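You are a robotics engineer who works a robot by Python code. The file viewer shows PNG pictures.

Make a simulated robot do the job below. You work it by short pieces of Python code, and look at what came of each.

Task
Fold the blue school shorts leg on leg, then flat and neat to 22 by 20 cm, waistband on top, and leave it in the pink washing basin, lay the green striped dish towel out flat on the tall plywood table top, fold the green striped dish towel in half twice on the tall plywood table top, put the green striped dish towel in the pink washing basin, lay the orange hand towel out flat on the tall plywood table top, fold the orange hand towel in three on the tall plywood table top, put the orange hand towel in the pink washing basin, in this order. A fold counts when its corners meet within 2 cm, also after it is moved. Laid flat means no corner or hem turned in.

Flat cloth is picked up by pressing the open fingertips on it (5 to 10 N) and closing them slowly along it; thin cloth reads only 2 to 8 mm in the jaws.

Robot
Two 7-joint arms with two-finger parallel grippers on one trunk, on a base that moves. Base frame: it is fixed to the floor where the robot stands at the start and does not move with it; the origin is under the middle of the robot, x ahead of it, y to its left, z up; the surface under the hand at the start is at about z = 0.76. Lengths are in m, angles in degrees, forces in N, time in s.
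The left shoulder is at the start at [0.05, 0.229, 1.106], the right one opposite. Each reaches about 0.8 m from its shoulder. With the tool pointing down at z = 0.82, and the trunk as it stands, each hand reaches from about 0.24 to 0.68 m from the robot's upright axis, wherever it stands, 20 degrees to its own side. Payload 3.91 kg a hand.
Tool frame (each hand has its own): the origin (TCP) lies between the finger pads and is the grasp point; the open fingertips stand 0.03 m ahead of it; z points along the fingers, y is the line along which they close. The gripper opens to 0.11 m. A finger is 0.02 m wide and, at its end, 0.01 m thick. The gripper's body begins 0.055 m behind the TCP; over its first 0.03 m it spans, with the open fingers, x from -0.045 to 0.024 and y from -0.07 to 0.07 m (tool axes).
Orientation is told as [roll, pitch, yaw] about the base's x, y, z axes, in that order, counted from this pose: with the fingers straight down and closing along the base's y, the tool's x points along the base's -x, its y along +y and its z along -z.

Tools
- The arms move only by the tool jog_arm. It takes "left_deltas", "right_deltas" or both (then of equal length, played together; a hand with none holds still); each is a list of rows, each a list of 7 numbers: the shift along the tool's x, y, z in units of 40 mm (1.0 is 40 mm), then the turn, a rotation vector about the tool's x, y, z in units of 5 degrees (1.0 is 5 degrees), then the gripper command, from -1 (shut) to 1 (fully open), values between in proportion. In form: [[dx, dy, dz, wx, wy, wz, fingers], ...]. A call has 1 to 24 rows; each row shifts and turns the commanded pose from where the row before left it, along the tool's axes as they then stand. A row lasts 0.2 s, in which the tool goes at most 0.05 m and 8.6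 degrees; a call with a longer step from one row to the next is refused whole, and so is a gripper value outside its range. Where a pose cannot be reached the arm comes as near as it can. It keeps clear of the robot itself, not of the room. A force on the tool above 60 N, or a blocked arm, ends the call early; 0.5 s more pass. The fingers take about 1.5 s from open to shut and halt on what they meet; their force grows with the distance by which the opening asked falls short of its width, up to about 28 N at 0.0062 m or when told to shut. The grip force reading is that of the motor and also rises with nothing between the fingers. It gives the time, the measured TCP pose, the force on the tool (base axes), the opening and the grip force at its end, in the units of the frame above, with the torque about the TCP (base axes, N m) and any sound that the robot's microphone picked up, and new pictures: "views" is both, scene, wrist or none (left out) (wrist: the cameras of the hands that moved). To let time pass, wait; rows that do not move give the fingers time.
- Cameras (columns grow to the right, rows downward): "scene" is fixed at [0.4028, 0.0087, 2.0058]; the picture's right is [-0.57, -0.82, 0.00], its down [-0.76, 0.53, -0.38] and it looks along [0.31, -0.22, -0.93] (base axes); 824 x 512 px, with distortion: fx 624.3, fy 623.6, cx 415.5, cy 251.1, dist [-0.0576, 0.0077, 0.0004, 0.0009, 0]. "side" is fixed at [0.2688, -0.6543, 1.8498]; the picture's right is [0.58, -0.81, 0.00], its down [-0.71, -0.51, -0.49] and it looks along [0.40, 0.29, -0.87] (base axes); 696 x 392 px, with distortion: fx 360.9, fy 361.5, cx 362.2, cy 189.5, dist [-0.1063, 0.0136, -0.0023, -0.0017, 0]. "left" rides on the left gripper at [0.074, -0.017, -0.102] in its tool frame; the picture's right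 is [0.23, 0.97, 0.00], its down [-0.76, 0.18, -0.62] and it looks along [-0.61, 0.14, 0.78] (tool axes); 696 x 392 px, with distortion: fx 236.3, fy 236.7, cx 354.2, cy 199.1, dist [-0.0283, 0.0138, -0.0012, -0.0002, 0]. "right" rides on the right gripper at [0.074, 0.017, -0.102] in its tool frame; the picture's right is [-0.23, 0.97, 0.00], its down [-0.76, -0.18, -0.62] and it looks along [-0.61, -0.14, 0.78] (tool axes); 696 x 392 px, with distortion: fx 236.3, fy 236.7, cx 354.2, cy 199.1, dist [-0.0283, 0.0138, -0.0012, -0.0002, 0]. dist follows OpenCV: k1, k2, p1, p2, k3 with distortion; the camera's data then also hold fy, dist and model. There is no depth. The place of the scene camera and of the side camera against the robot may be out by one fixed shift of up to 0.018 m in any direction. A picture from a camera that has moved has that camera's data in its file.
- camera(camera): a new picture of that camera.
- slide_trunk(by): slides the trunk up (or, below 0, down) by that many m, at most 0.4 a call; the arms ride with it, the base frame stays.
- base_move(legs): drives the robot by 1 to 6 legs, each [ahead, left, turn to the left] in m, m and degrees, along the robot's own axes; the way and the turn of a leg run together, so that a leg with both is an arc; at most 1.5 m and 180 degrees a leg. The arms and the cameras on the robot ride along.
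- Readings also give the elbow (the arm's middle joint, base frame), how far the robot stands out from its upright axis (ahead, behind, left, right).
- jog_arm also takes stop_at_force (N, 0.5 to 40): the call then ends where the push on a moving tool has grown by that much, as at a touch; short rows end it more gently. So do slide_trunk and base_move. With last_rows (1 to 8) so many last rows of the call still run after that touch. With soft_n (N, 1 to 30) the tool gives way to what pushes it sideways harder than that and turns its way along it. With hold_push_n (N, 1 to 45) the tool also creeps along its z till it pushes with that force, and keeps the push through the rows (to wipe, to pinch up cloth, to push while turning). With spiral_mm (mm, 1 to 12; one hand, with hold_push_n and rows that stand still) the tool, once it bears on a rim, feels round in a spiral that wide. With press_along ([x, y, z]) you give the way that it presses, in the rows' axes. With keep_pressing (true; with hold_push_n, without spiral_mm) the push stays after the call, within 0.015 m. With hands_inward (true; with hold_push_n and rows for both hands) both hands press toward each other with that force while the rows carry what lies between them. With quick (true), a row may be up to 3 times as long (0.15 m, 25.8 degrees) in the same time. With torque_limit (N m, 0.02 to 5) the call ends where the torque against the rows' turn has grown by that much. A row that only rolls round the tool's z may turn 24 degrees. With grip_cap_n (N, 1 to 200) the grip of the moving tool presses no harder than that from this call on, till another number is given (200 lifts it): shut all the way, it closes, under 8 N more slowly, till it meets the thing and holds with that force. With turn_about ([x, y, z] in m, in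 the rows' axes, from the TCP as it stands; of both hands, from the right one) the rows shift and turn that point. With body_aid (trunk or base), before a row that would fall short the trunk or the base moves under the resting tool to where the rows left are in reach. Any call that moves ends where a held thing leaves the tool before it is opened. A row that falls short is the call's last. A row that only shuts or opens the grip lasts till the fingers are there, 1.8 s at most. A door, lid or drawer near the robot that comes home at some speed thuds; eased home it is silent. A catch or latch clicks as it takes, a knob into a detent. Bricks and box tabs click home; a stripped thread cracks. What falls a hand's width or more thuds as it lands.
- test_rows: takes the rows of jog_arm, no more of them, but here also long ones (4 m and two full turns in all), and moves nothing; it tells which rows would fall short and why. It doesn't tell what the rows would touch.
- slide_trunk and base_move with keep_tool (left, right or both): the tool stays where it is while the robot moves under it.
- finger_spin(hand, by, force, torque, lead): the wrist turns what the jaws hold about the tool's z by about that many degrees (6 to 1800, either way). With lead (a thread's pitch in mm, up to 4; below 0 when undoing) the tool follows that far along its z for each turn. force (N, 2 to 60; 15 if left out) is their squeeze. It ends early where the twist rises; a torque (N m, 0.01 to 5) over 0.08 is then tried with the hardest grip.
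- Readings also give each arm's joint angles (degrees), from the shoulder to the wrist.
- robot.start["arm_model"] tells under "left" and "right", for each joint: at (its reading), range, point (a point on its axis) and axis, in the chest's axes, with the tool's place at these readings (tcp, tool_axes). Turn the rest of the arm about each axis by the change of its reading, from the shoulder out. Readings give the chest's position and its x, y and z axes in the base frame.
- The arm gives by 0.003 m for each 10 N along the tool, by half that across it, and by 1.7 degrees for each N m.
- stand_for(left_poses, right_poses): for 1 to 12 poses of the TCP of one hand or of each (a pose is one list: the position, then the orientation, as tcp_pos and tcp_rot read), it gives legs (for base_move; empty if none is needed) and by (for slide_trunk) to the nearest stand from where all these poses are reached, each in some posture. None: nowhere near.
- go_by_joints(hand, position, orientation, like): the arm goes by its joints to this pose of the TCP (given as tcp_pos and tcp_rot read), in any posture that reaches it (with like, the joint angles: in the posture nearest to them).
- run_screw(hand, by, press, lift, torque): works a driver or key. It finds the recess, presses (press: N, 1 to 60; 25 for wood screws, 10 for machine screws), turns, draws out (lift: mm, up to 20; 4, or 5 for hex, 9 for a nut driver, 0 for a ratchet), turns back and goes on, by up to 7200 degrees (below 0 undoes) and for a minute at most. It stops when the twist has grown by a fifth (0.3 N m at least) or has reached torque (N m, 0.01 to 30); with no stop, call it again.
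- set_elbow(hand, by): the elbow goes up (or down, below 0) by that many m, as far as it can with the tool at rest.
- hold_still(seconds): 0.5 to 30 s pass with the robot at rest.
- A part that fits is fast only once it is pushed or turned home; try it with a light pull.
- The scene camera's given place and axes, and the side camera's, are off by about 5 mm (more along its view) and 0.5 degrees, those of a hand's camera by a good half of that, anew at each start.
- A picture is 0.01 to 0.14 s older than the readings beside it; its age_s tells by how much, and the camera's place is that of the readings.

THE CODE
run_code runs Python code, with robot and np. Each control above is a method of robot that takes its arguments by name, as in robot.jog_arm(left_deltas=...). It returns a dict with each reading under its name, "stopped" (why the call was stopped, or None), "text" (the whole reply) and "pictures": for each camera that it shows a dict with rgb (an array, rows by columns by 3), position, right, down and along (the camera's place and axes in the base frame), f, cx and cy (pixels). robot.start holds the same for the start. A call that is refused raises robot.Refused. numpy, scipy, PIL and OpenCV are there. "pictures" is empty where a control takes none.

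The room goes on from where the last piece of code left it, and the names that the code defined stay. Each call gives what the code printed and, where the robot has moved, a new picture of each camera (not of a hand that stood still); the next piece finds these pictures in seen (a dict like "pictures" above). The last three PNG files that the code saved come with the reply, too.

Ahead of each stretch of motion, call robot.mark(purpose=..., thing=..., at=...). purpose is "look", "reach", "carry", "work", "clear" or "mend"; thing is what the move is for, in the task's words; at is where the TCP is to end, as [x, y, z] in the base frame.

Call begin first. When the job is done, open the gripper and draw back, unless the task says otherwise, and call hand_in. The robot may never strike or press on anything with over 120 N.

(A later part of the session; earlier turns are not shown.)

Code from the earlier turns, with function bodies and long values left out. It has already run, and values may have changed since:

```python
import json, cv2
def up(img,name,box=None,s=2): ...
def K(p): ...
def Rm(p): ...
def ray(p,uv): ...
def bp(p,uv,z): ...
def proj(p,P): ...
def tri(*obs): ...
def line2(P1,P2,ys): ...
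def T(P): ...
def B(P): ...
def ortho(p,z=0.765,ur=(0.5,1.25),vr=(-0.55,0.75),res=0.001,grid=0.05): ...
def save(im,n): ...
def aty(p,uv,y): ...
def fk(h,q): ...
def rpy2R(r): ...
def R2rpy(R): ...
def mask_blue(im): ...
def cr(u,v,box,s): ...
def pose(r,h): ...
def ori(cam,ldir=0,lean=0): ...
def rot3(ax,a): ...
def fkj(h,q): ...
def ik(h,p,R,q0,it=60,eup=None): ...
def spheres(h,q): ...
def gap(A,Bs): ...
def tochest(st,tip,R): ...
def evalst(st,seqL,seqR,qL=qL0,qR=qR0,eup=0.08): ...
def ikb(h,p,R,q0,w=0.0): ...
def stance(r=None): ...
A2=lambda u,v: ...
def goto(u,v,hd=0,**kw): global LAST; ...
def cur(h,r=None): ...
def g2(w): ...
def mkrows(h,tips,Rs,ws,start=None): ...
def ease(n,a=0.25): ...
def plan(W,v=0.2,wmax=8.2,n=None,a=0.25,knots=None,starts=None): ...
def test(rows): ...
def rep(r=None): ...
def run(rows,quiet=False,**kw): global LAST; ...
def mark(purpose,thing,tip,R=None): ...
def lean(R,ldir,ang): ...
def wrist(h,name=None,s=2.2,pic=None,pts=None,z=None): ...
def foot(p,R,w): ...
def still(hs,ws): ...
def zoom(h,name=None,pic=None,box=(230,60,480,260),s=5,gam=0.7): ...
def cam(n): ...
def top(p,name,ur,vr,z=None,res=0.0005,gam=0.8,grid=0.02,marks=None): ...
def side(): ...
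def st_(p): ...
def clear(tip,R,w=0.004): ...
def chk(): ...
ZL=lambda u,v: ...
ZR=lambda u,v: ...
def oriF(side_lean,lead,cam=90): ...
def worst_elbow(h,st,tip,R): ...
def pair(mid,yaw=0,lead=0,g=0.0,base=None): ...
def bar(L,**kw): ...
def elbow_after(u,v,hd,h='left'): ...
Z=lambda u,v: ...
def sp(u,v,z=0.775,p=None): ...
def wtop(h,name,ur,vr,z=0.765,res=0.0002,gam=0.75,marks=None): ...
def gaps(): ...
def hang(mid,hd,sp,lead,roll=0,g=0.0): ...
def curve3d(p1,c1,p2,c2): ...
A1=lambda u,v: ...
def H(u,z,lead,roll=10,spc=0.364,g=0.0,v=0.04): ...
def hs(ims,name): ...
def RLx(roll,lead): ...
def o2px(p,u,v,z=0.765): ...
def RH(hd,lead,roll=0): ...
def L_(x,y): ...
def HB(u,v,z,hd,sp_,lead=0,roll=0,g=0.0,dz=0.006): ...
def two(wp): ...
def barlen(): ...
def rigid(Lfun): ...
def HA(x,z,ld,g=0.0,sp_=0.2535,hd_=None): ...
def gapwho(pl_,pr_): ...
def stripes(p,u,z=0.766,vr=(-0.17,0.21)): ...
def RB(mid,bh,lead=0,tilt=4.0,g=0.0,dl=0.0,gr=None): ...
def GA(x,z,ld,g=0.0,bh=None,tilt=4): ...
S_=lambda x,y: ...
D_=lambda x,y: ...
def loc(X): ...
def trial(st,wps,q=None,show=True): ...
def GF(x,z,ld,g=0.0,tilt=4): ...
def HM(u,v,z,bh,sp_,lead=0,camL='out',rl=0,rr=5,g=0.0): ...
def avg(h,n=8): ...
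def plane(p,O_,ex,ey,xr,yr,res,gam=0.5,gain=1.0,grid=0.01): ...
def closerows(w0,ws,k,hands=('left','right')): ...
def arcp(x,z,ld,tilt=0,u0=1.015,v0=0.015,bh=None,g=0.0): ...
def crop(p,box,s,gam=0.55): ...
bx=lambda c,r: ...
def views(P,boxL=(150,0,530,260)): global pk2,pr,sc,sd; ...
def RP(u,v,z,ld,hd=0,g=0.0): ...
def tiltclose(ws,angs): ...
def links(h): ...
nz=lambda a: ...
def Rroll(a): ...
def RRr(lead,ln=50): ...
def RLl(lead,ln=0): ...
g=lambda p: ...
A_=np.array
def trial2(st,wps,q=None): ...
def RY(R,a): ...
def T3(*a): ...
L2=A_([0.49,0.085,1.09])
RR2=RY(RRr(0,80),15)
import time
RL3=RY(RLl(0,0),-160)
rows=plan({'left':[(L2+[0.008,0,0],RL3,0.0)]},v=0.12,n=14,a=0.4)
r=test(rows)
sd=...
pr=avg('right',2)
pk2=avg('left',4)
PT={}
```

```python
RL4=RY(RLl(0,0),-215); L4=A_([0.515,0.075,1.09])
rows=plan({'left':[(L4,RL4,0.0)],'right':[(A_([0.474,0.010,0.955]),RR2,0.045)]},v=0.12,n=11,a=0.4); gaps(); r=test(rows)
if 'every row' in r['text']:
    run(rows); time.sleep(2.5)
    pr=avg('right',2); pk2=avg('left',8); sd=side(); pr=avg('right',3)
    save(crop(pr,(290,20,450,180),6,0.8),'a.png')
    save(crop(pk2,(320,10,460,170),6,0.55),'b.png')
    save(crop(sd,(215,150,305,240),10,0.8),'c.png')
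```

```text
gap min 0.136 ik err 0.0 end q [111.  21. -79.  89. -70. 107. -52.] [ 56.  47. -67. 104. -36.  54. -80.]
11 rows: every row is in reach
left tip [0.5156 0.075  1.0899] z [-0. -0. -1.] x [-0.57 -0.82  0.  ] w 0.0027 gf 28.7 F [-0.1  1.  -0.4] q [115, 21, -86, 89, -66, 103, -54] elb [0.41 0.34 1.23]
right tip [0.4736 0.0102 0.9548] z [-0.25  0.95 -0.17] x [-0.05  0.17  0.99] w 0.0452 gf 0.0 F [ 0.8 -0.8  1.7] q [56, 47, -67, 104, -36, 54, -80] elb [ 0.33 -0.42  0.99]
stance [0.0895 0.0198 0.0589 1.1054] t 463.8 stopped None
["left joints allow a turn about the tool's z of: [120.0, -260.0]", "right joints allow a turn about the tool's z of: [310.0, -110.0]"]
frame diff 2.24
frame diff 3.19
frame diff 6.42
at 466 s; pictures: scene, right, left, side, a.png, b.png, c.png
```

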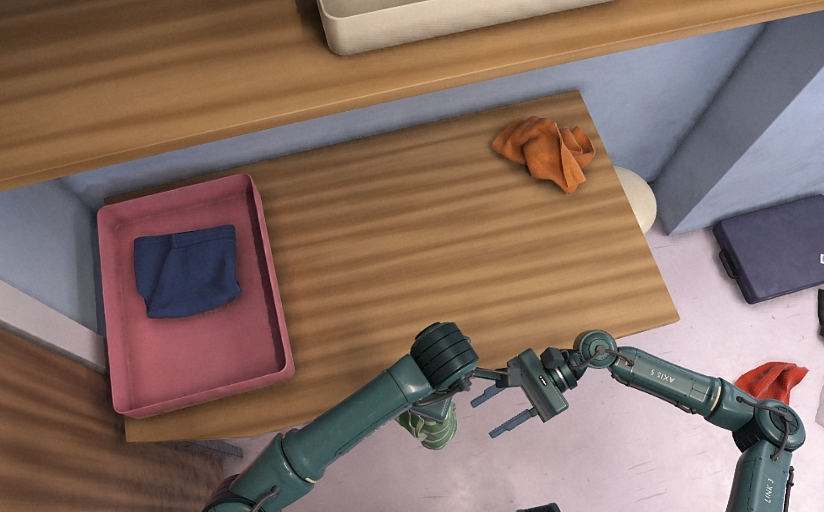

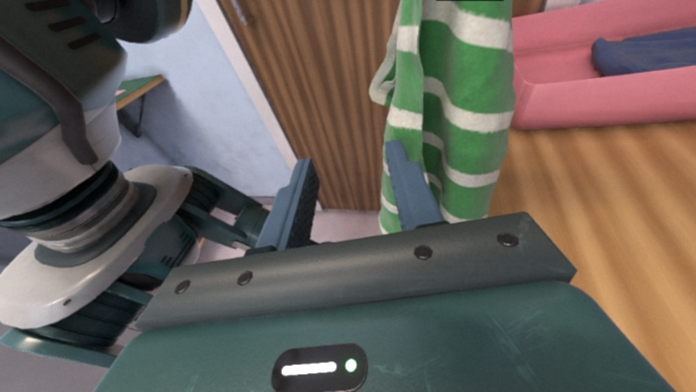

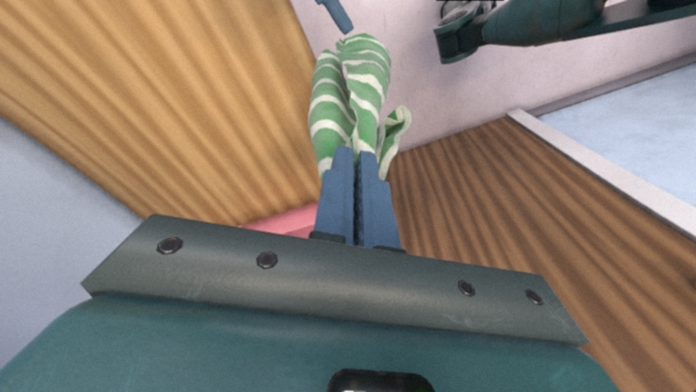

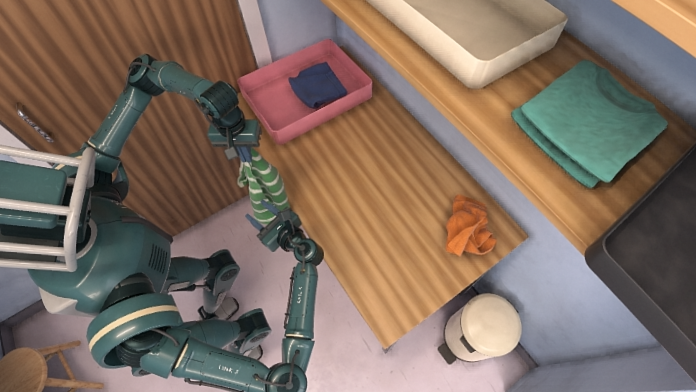

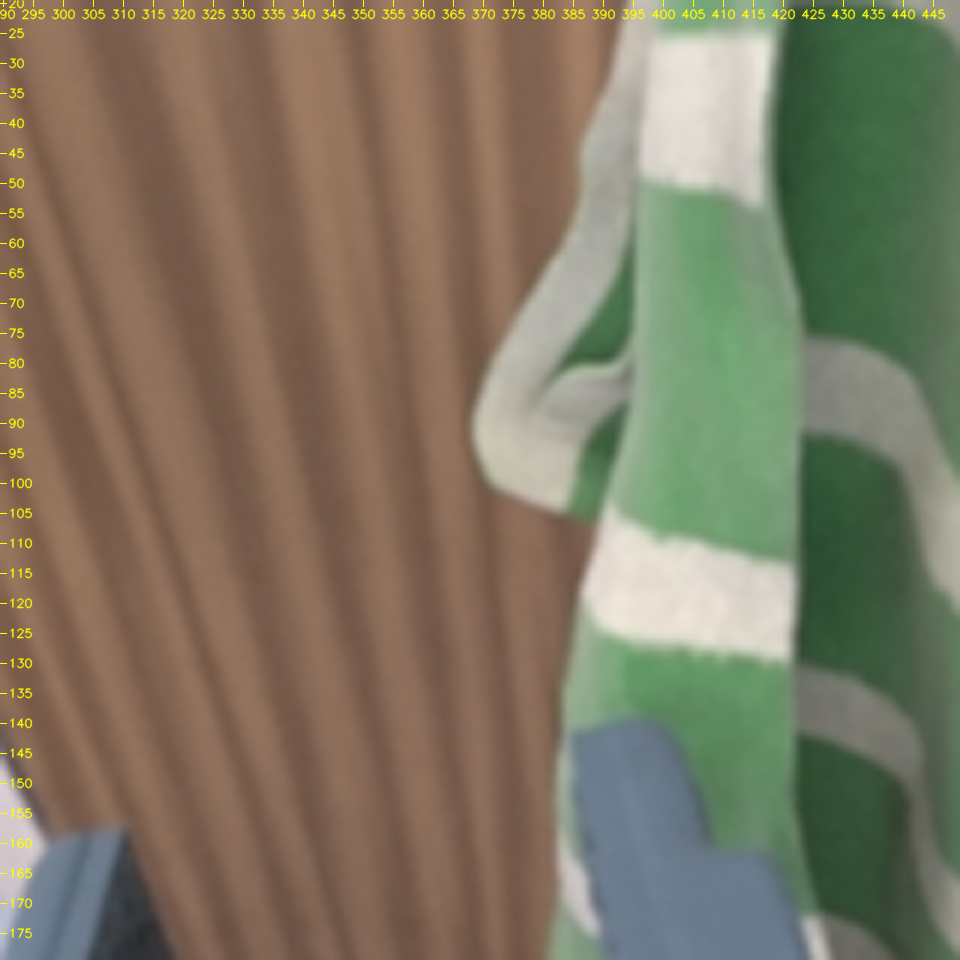

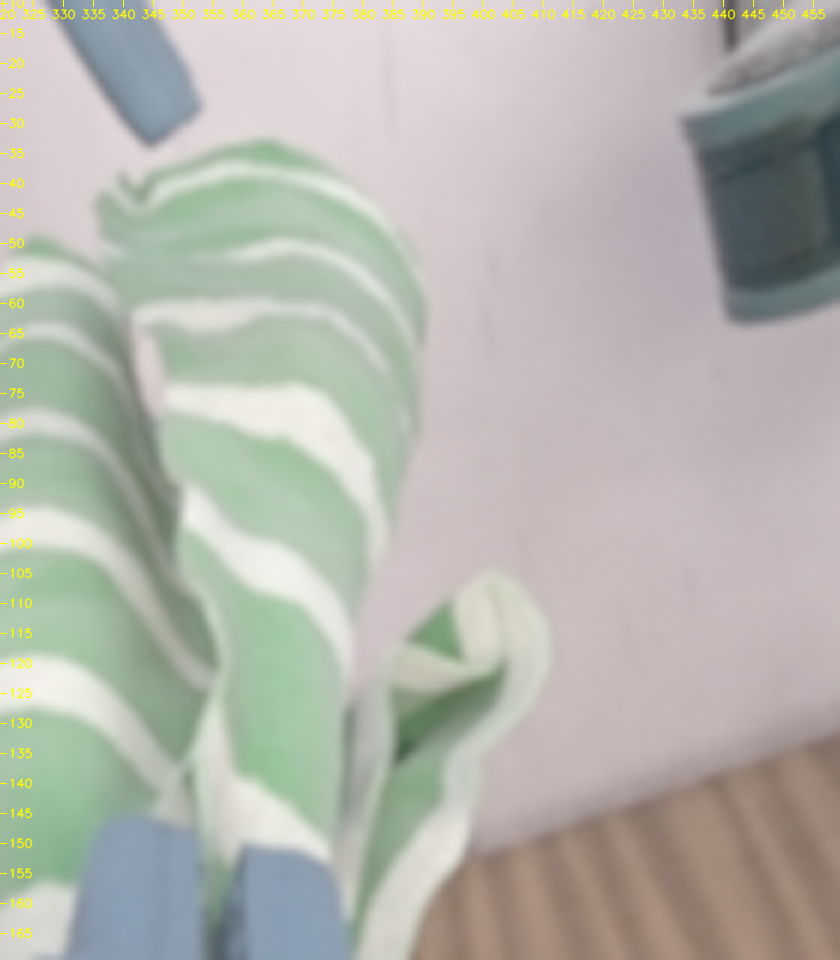

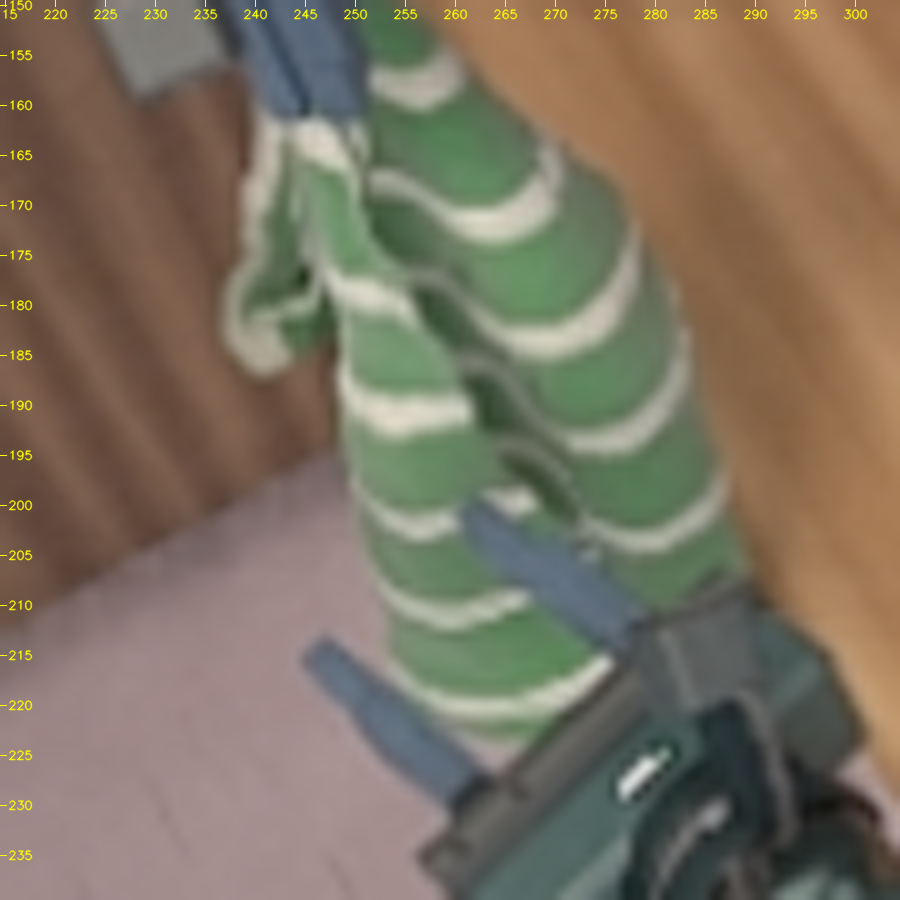

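```python
ims=[];ims2=[]
for k in range(4):
    LAST=robot.hold_still(seconds=1.0)
    a=cam('left'); b=cam('right')
    ims.append(crop(a,(300,20,420,170),3,0.55)); ims2.append(crop(b,(340,20,460,170),3,0.8))
save(np.vstack([np.hstack(ims),np.hstack(ims2)]),'a.png')
pr=avg('right',3); pk2=avg('left',4); sd=side()
```

```text
frame diff 3.0
frame diff 2.44
at 470 s; pictures: scene, side, a.png
```

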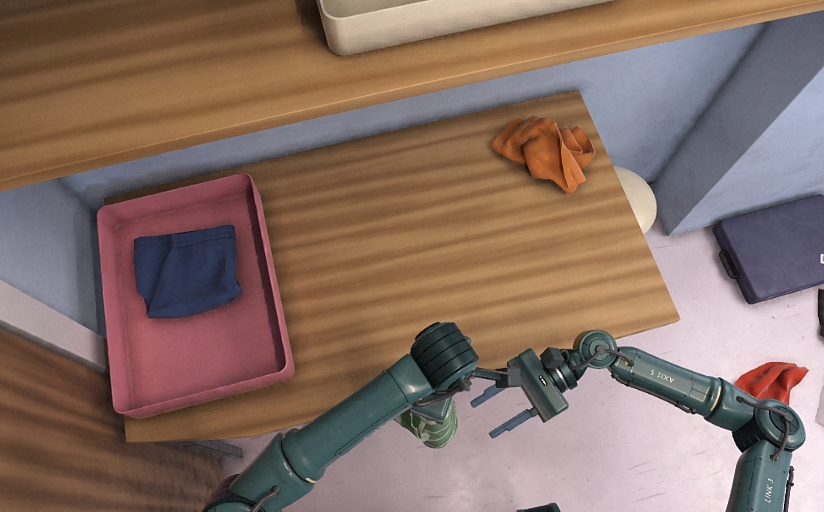

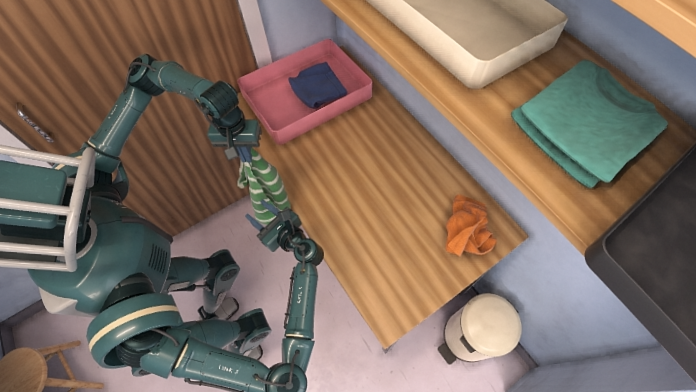

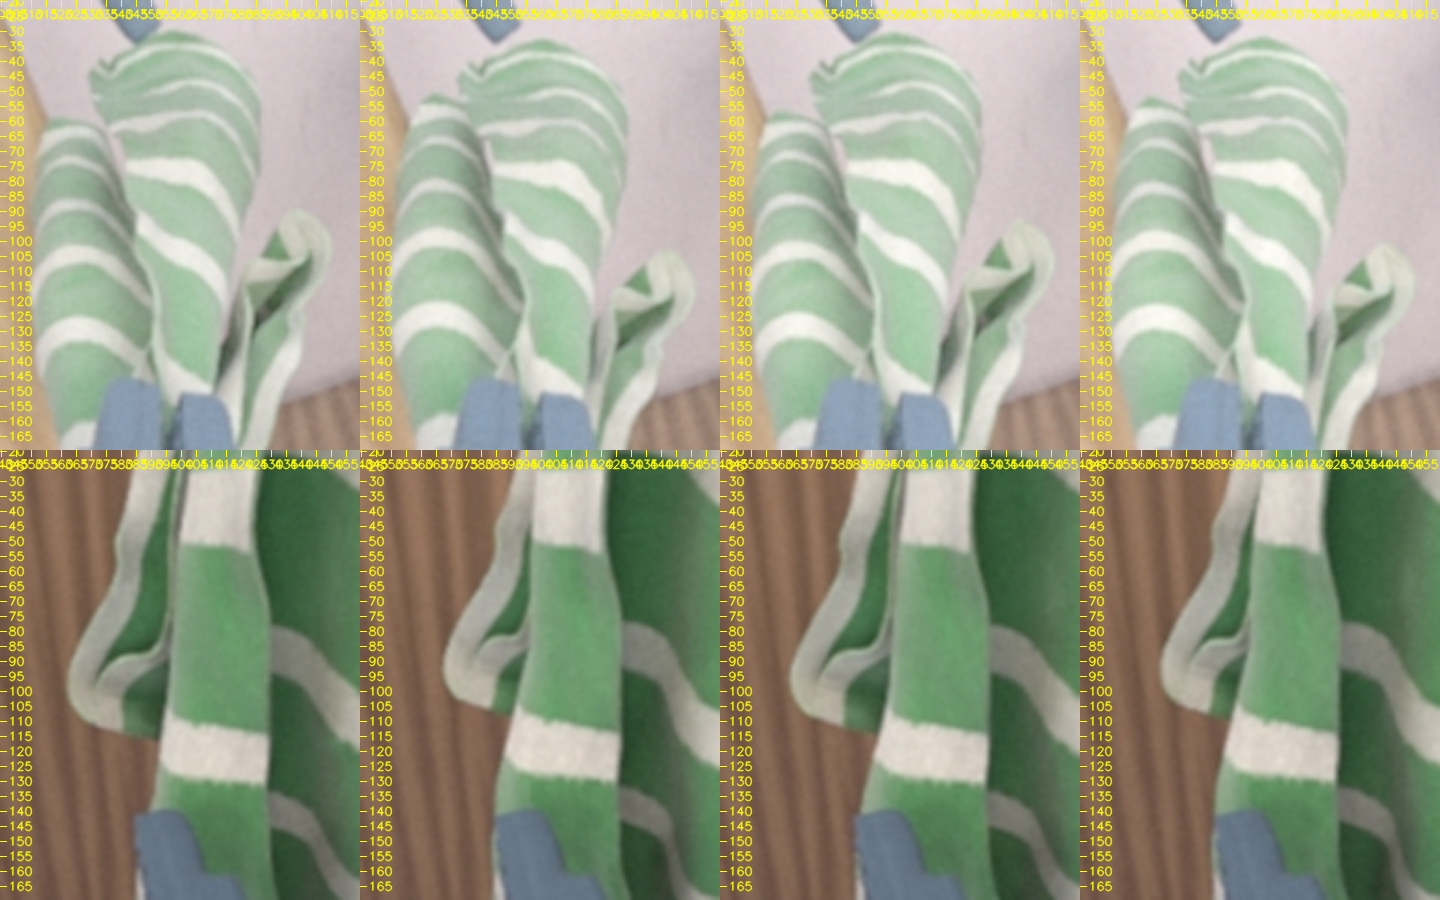

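```python
LAST=robot.hold_still(seconds=7.0)
ims=[]
for k in range(3):
    LAST=robot.hold_still(seconds=0.5); ims.append(crop(cam('left'),(360,70,420,150),4,0.55))
pr=cam('right'); pk2=cam('left'); sd=side()
save(np.hstack(ims),'c.png')
save(crop(pr,(340,20,440,140),8,0.8),'a.png'); save(crop(pk2,(335,60,425,170),9,0.6),'b.png')
```

```text
at 479 s; pictures: scene, side, c.png, a.png, b.png
```

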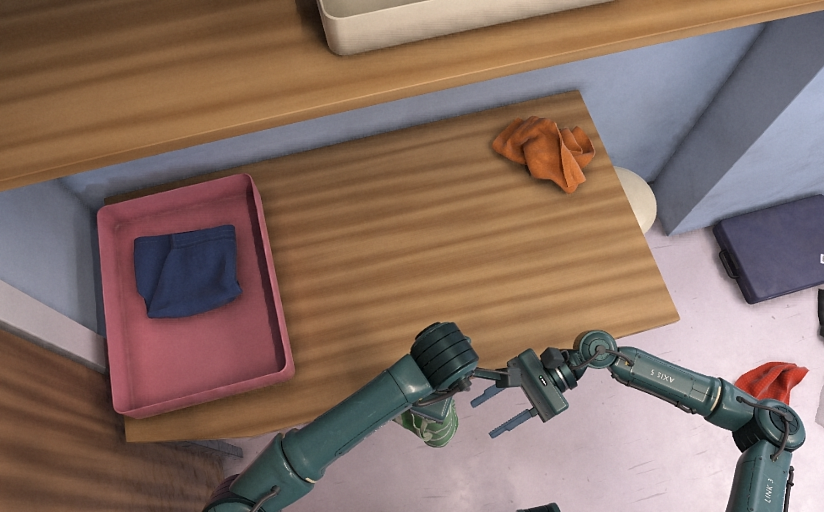

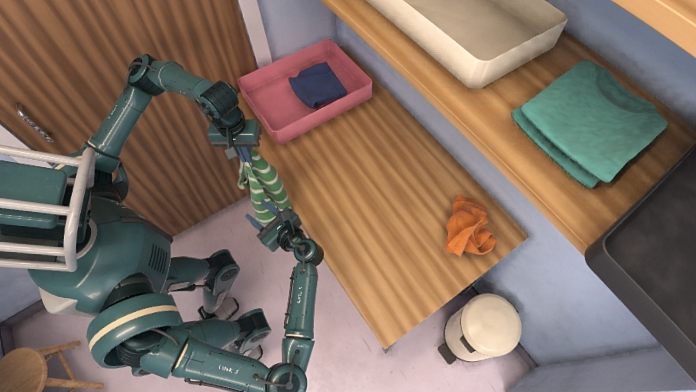

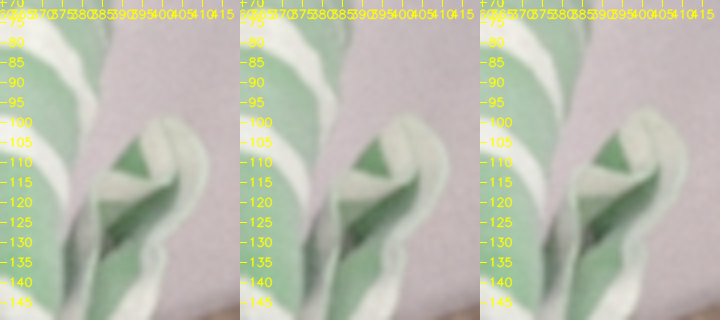

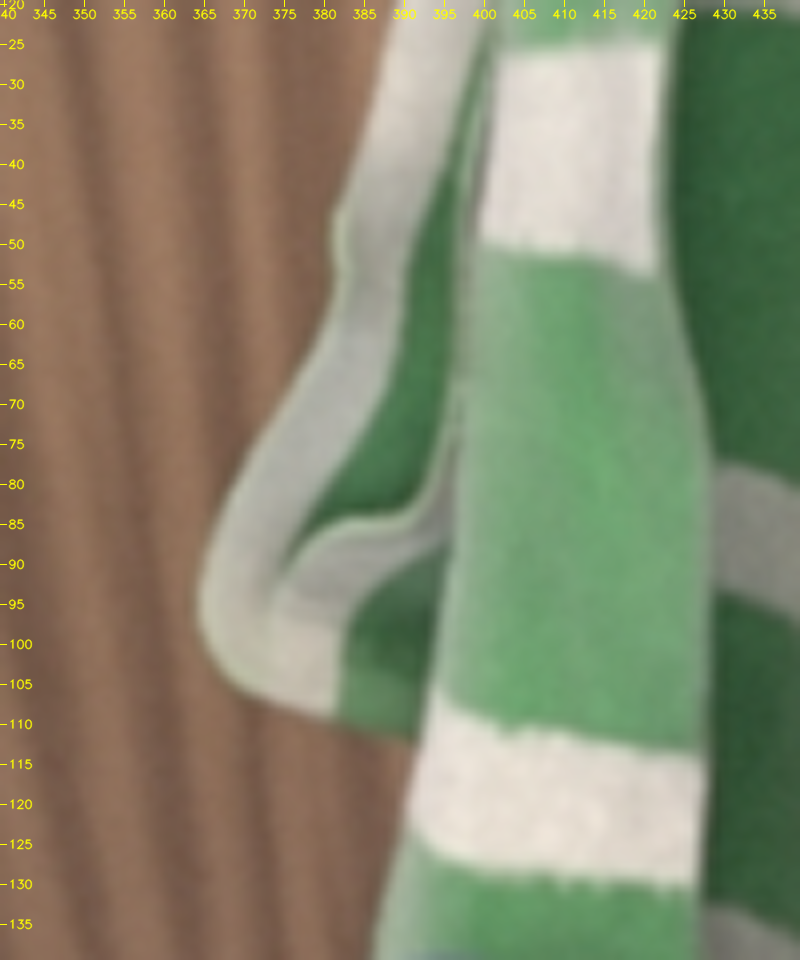

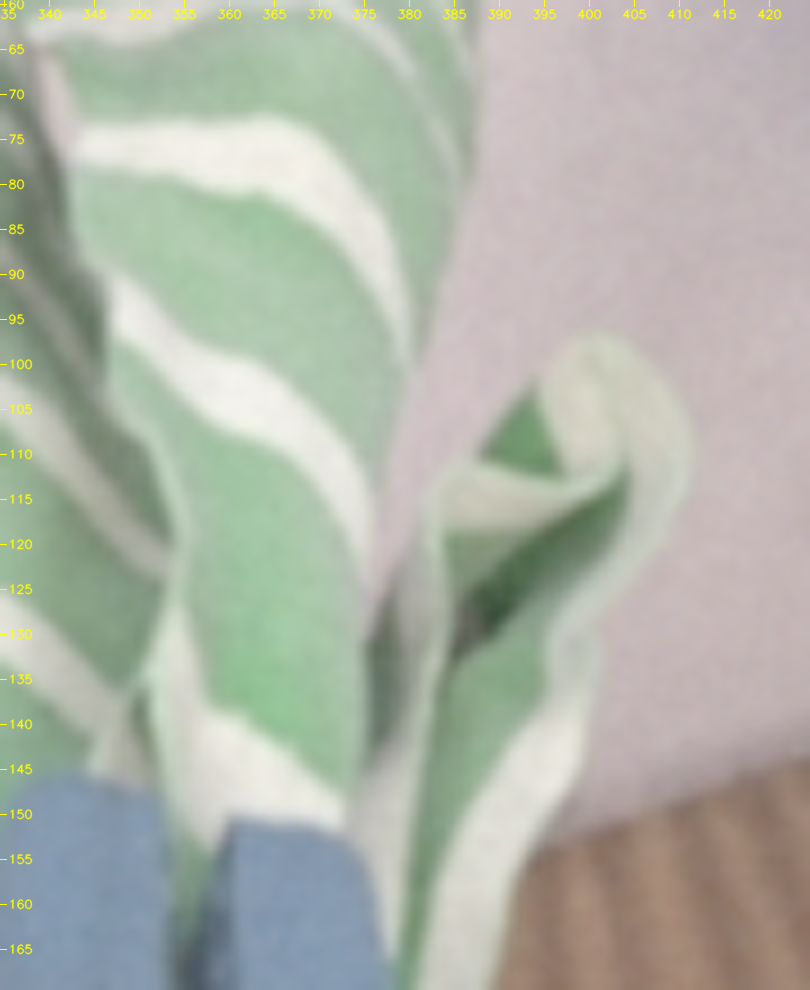

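```python
Lt=cur('left')[0]; print(Lt)
for nm,a in (('hook',((pr,(369,105)),(pk2,(400.5,96.5)))),('hook stripe in',((pr,(381.5,109.5)),(pk2,(394.5,102)))),('R0 bend',((pr,(365,93)),(pk2,(411,110)))),
             ('R1 kink',((pr,(374.5,92)),(pk2,(404,111)))),('R1 bulge',((pr,(392,82)),(pk2,(382.5,114)))),('R0 kink',((pr,(382,52)),(pk2,(401,135)))),
             ('body s2 edge top',((pr,(423,54)),(pk2,(346.5,98)))),('body s2 edge top b',((pr,(421.5,25)),(pk2,(346.5,90)))),('body s3 edge',((pr,(428,114)),(pk2,(343,74)))),('body s3 edge b',((pr,(428,114)),(pk2,(346.5,90)))),
             ('belly s3',((pr,(393,107)),(pk2,(368,104)))),('belly s3b',((pr,(393,107)),(pk2,(374,113))))):
    X,e=tri(*a); PT[nm]=T(X); print(nm,T(X).round(4),(T(X)-Lt).round(3),e)
```

```text
[0.5155 0.075  1.0899]
hook [0.4677 0.092  0.9494] [-0.048  0.017 -0.141] [0.0005, 0.0005]
hook stripe in [0.4758 0.0984 0.9403] [-0.04   0.023 -0.15 ] [0.0013, 0.0013]
R0 bend [0.4608 0.1098 0.952 ] [-0.055  0.035 -0.138] [0.0008, 0.0008]
R1 kink [0.4694 0.1079 0.9526] [-0.046  0.033 -0.137] [0.0017, 0.0017]
R1 bulge [0.4904 0.0972 0.9647] [-0.025  0.022 -0.125] [0.001, 0.001]
R0 kink [0.4796 0.1211 0.9801] [-0.036  0.046 -0.11 ] [0.0003, 0.0003]
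body s2 edge top [0.5164 0.0601 0.9952] [ 0.001 -0.015 -0.095] [0.001, 0.001]
body s2 edge top b [0.514  0.0503 1.0121] [-0.001 -0.025 -0.078] [0.0012, 0.0012]
body s3 edge [0.5173 0.0457 0.9636] [ 0.002 -0.029 -0.126] [0.0014, 0.0014]
body s3 edge b [0.519  0.0626 0.9538] [ 0.004 -0.012 -0.136] [0.0006, 0.0006]
belly s3 [0.4968 0.0838 0.9516] [-0.019  0.009 -0.138] [0.0066, 0.0066]
belly s3b [0.4943 0.0985 0.9435] [-0.021  0.023 -0.146] [0.0065, 0.0065]
at 479 s; pictures: none, as the robot has not moved
```

```python
RR3=RY(RRr(0,75),0); tg=A_([0.469,0.114,0.9415]); z=RR3[:,2]
rows=plan({'right':[(tg-z*0.05,RR3,0.038),(tg,RR3,0.038)]},v=0.07,n=11,a=0.35); gaps(); r=test(rows)
if 'every row' in r['text']:
    mark('mend','green striped dish towel',tg,RR3); run(rows); LAST=robot.hold_still(seconds=1.0)
    pr=cam('right'); pk2=avg('left',3); sd=side()
    save(crop(pr,(290,60,430,220),6,0.8),'a.png'); save(crop(pk2,(335,50,445,170),8,0.6),'b.png')
```

```text
gap min 0.056 ik err 0.0 end q [115.  21. -86.  89. -66. 103. -53.] [ 71.  38. -88. 115. -61.  18. -49.]
11 rows: every row is in reach
left tip [0.5155 0.075  1.0899] z [-0. -0. -1.] x [-0.57 -0.82  0.  ] w 0.0027 gf 27.9 F [-0.1  1.  -0.3] q [115, 21, -86, 89, -66, 103, -53] elb [0.41 0.34 1.23]
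right tip [0.4689 0.1142 0.9413] z [ 0.    0.97 -0.26] x [-0.    0.26  0.97] w 0.0394 gf 0.1 F [ 1.1 -1.   2.6] q [70, 38, -88, 115, -62, 18, -49] elb [ 0.38 -0.39  1.02]
stance [0.0895 0.0199 0.0589 1.1054] t 481.3 stopped None
["right joints allow a turn about the tool's z of: [340.0, -130.0]"]
frame diff 2.05
at 483 s; pictures: scene, right, side, a.png, b.png
```

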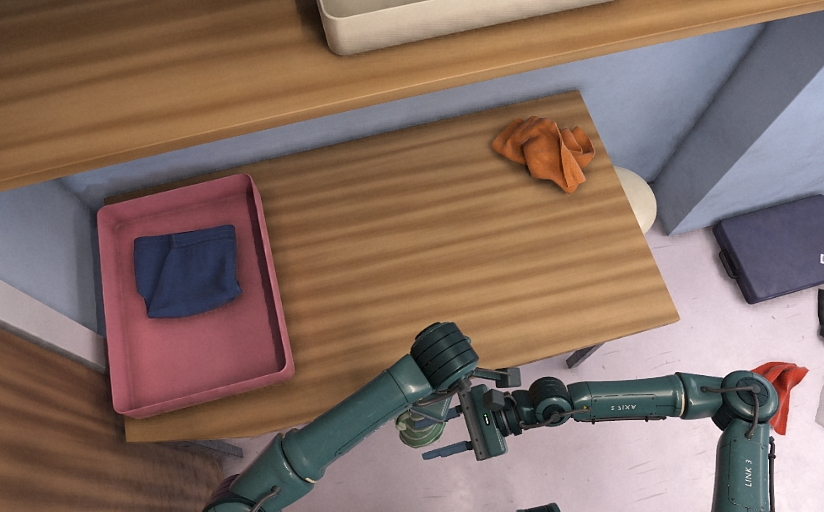

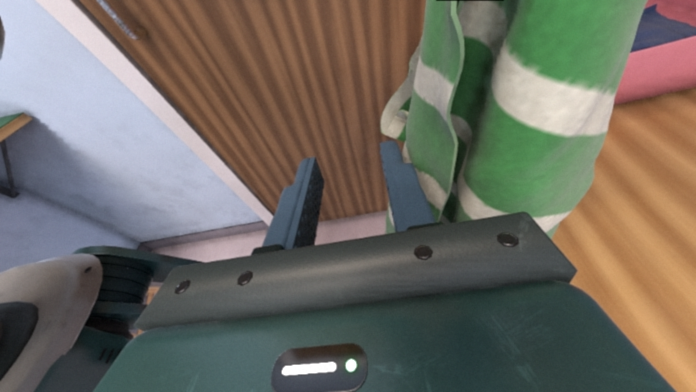

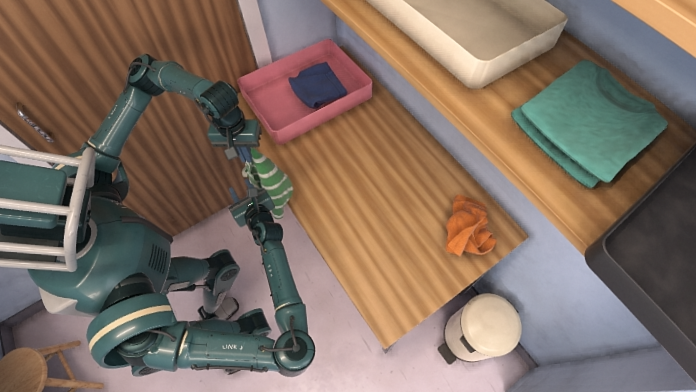

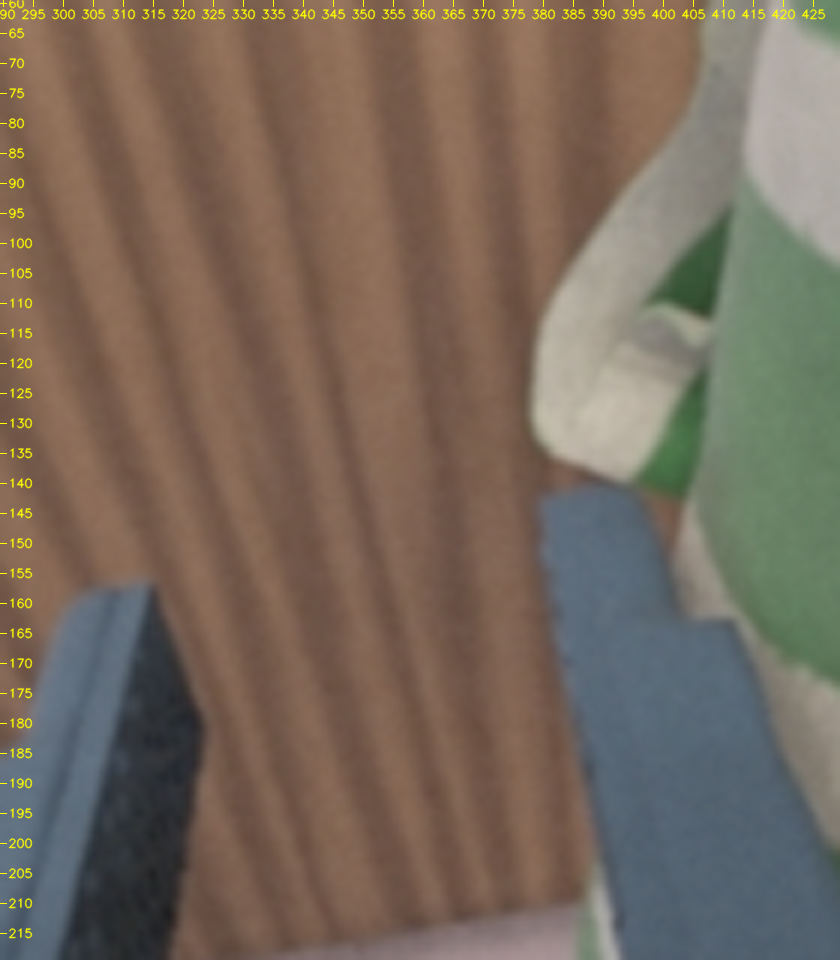

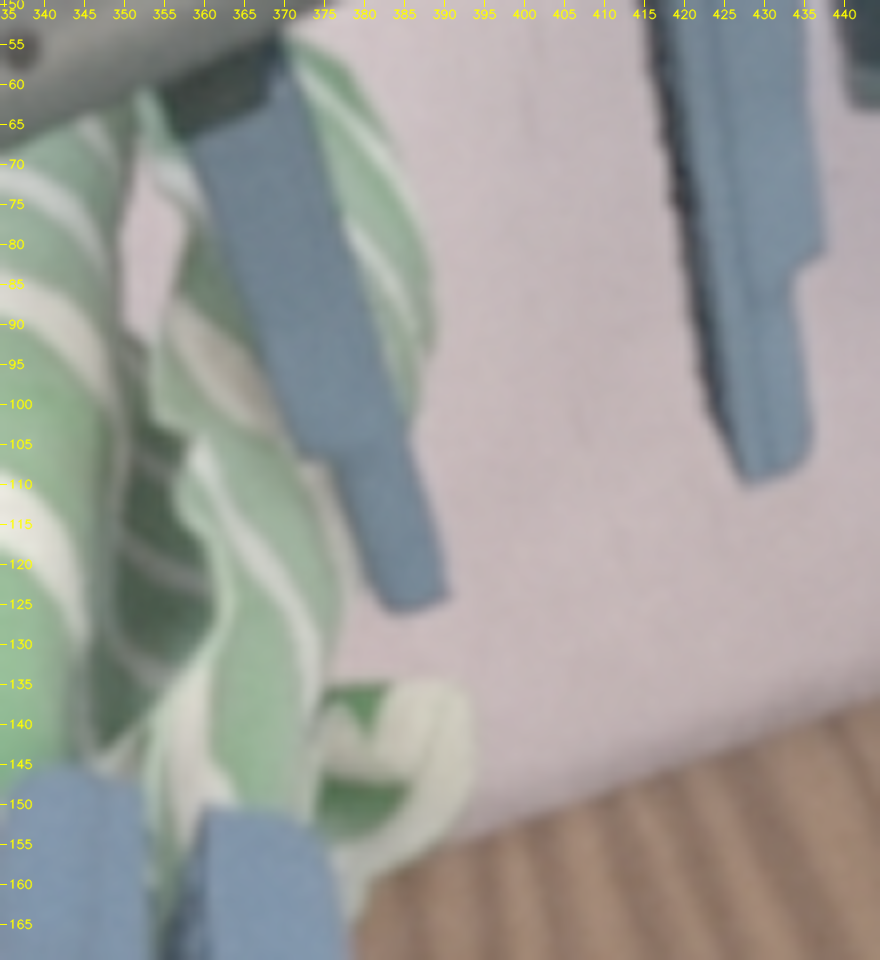

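```python
RL5=RY(RLl(0,0),-184); RR4=RY(RRr(0,76),8)
rows=plan({'left':[(L4,RL5,0.0)],'right':[(A_([0.470,0.035,0.957]),RR4,0.040)]},v=0.07,n=15,a=0.5); gaps(); r=test(rows)
if 'every row' in r['text']:
    run(rows); LAST=robot.hold_still(seconds=7.0)
    ims=[]
    for k in range(3):
        LAST=robot.hold_still(seconds=0.5); ims.append(crop(cam('left'),(360,70,420,150),4,0.55))
    pr=cam('right'); pk2=cam('left'); sd=side()
    save(np.hstack(ims),'c.png')
    save(crop(pr,(300,40,440,180),7,0.8),'a.png'); save(crop(pk2,(335,20,445,170),7,0.6),'b.png')
```

```text
gap min 0.058 ik err 0.0 end q [118.  22. -90.  89. -63. 101. -24.] [ 61.  48. -72. 112. -45.  41. -69.]
15 rows: every row is in reach
left tip [0.5156 0.0751 1.0896] z [ 0.  0. -1.] x [-0.07 -1.    0.  ] w 0.0027 gf 27.9 F [-0.   0.6 -0.4] q [119, 22, -90, 89, -63, 100, -24] elb [0.4  0.35 1.25]
right tip [0.4705 0.0347 0.9572] z [-0.13  0.96 -0.25] x [-0.03  0.24  0.97] w 0.0394 gf 0.1 F [ 1.1 -0.7  1.9] q [60, 48, -72, 112, -46, 41, -68] elb [ 0.33 -0.43  1.  ]
stance [0.0895 0.02   0.0589 1.1056] t 486.4 stopped None
["left joints allow a turn about the tool's z of: [150.0, -230.0]", "right joints allow a turn about the tool's z of: [310.0, -120.0]"]
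at 495 s; pictures: scene, right, left, side, c.png, a.png, b.png
```

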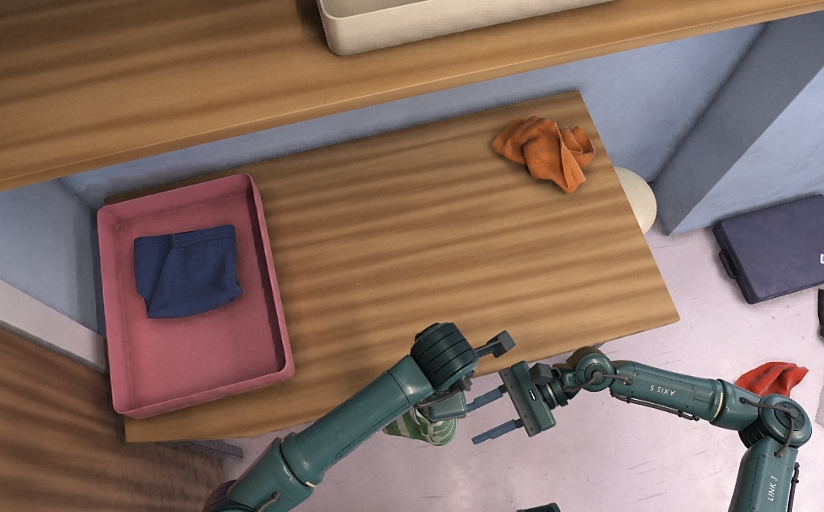

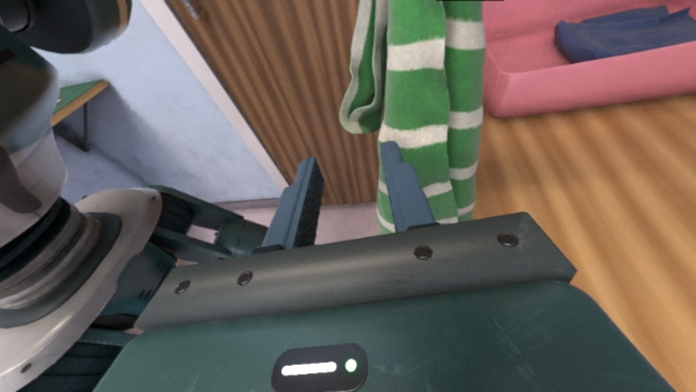

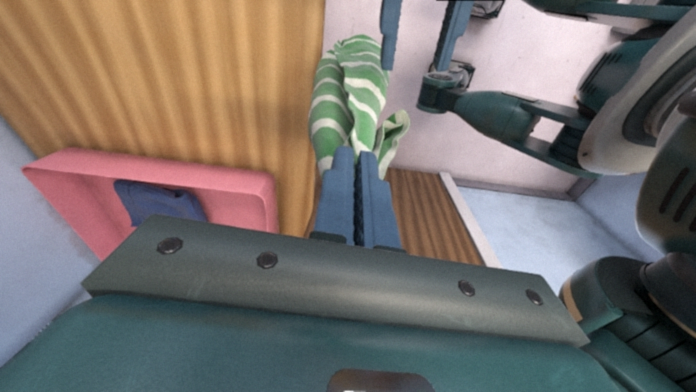

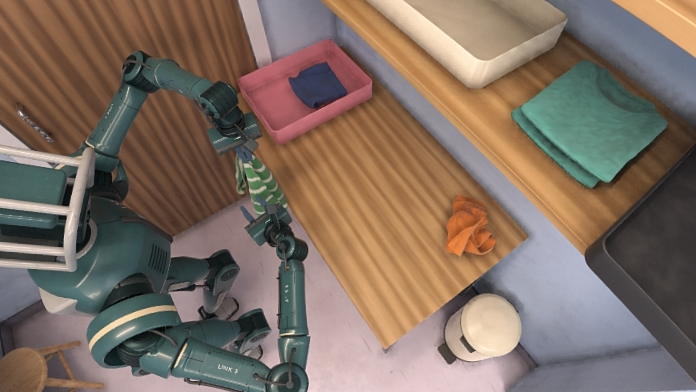

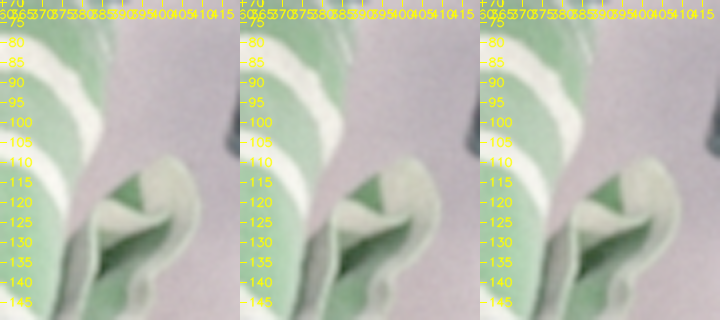

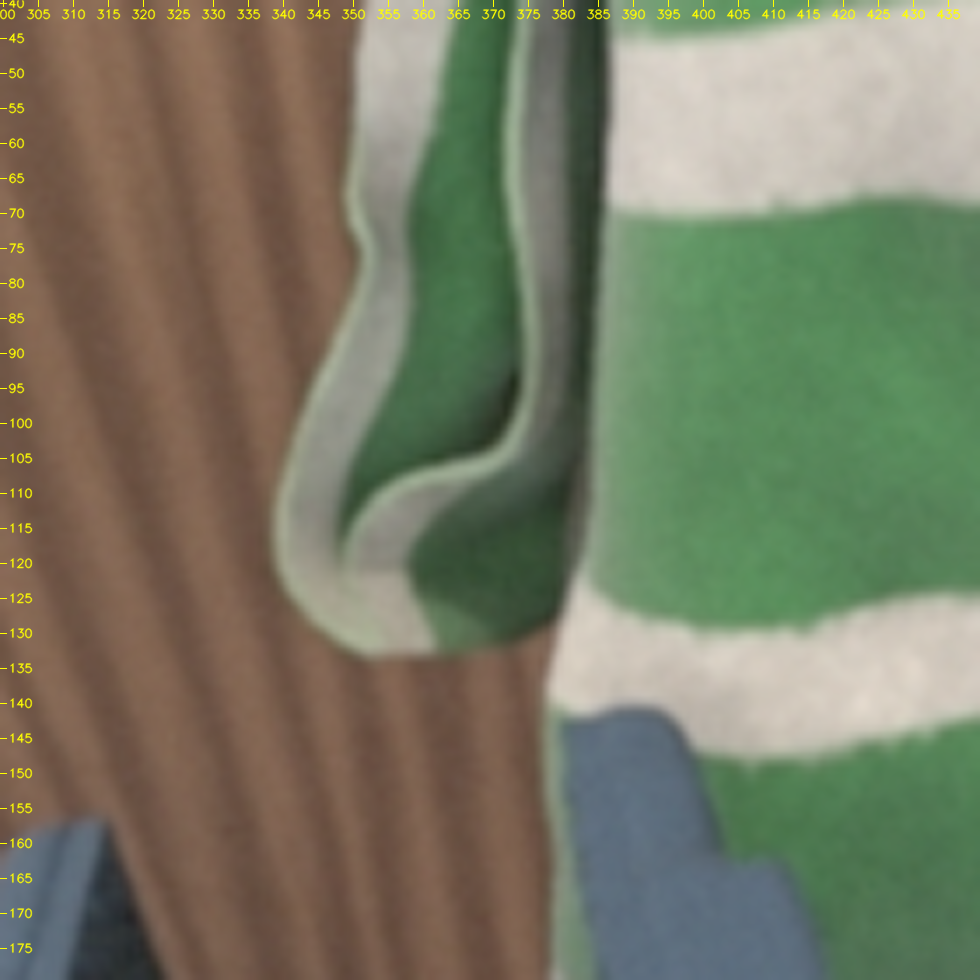

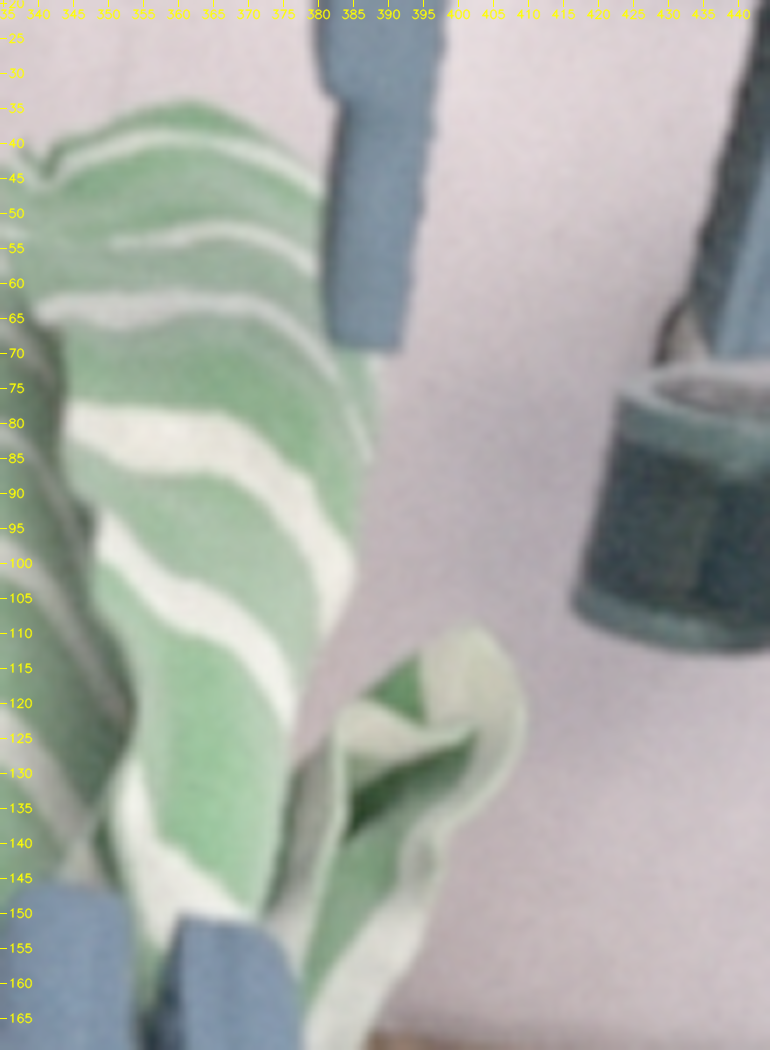

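```python
Lt=cur('left')[0]
for nm,a in (('hook',((pr,(352,133)),(pk2,(402,109)))),('hook stripe in',((pr,(361.5,133)),(pk2,(394.5,113)))),('R0 bend',((pr,(339,117)),(pk2,(409.5,121)))),
             ('R1 kink',((pr,(349,118)),(pk2,(402,123.5)))),('R1 bulge',((pr,(373,102)),(pk2,(382.5,123)))),('R0 kink',((pr,(351,72)),(pk2,(397,141)))),
             ('belly s3',((pr,(383,123)),(pk2,(376,116)))),('belly s3 low',((pr,(378,139)),(pk2,(376.5,123)))),('belly s4',((pr,(380,181)),(pk2,(385,99))))):
    X,e=tri(*a); PT[nm]=T(X); print(nm,T(X).round(4),(T(X)-Lt).round(3),e)
def fing(tip,R,w):
    o=[]
    for s in(-1,1):
        for zz,th in((0,0.010),(-0.022,0.010),(-0.022,0.016),(-0.06,0.016)):
            o.append([tip+R@A_([x,s*y,zz]) for x,y in((-.01,w/2),(.01,w/2),(.01,w/2+th),(-.01,w/2+th))])
    return A_(o)
def draw(p,box,s,F,gam=0.7):
    im=crop(p,box,s,gam).copy(); uv=(np.asarray(proj(p,B(F.reshape(-1,3)))).reshape(-1,4,2)+0.5-box[:2])*s
    for k in range(len(uv)):
        cv2.polylines(im,[uv[k].astype(np.int32)],True,(255,0,0),1)
        if k%4: 
            for j in range(4): cv2.line(im,tuple(uv[k,j].astype(int)),tuple(uv[k-1,j].astype(int)),(255,0,0),1)
    return im
RR5=RY(RRr(0,74),5); tg=A_([0.4625,0.100,0.944])
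F=fing(tg,RR5,0.032)
hs([draw(pr,(300,60,420,180),6,F),draw(pk2,(335,50,455,170),6,F)],'a.png')
```

```text
hook [0.4618 0.0783 0.9477] [-0.054  0.003 -0.142] [0.0016, 0.0016]
hook stripe in [0.4675 0.0862 0.9404] [-0.048  0.011 -0.149] [0.0016, 0.0016]
R0 bend [0.4525 0.0872 0.9577] [-0.063  0.012 -0.132] [0.002, 0.002]
R1 kink [0.4584 0.0935 0.9513] [-0.057  0.018 -0.138] [0.002, 0.002]
R1 bulge [0.4816 0.0925 0.9623] [-0.034  0.017 -0.127] [0.0005, 0.0005]
R0 kink [0.4668 0.1022 0.983 ] [-0.049  0.027 -0.107] [0.0021, 0.0021]
belly s3 [0.4871 0.0925 0.9424] [-0.028  0.017 -0.147] [0.0, 0.0]
belly s3 low [0.479  0.1123 0.9103] [-0.037  0.037 -0.179] [0.0009, 0.0009]
belly s4 [0.4729 0.0888 0.8754] [-0.043  0.014 -0.214] [0.0028, 0.0028]
at 495 s; pictures: a.png
```

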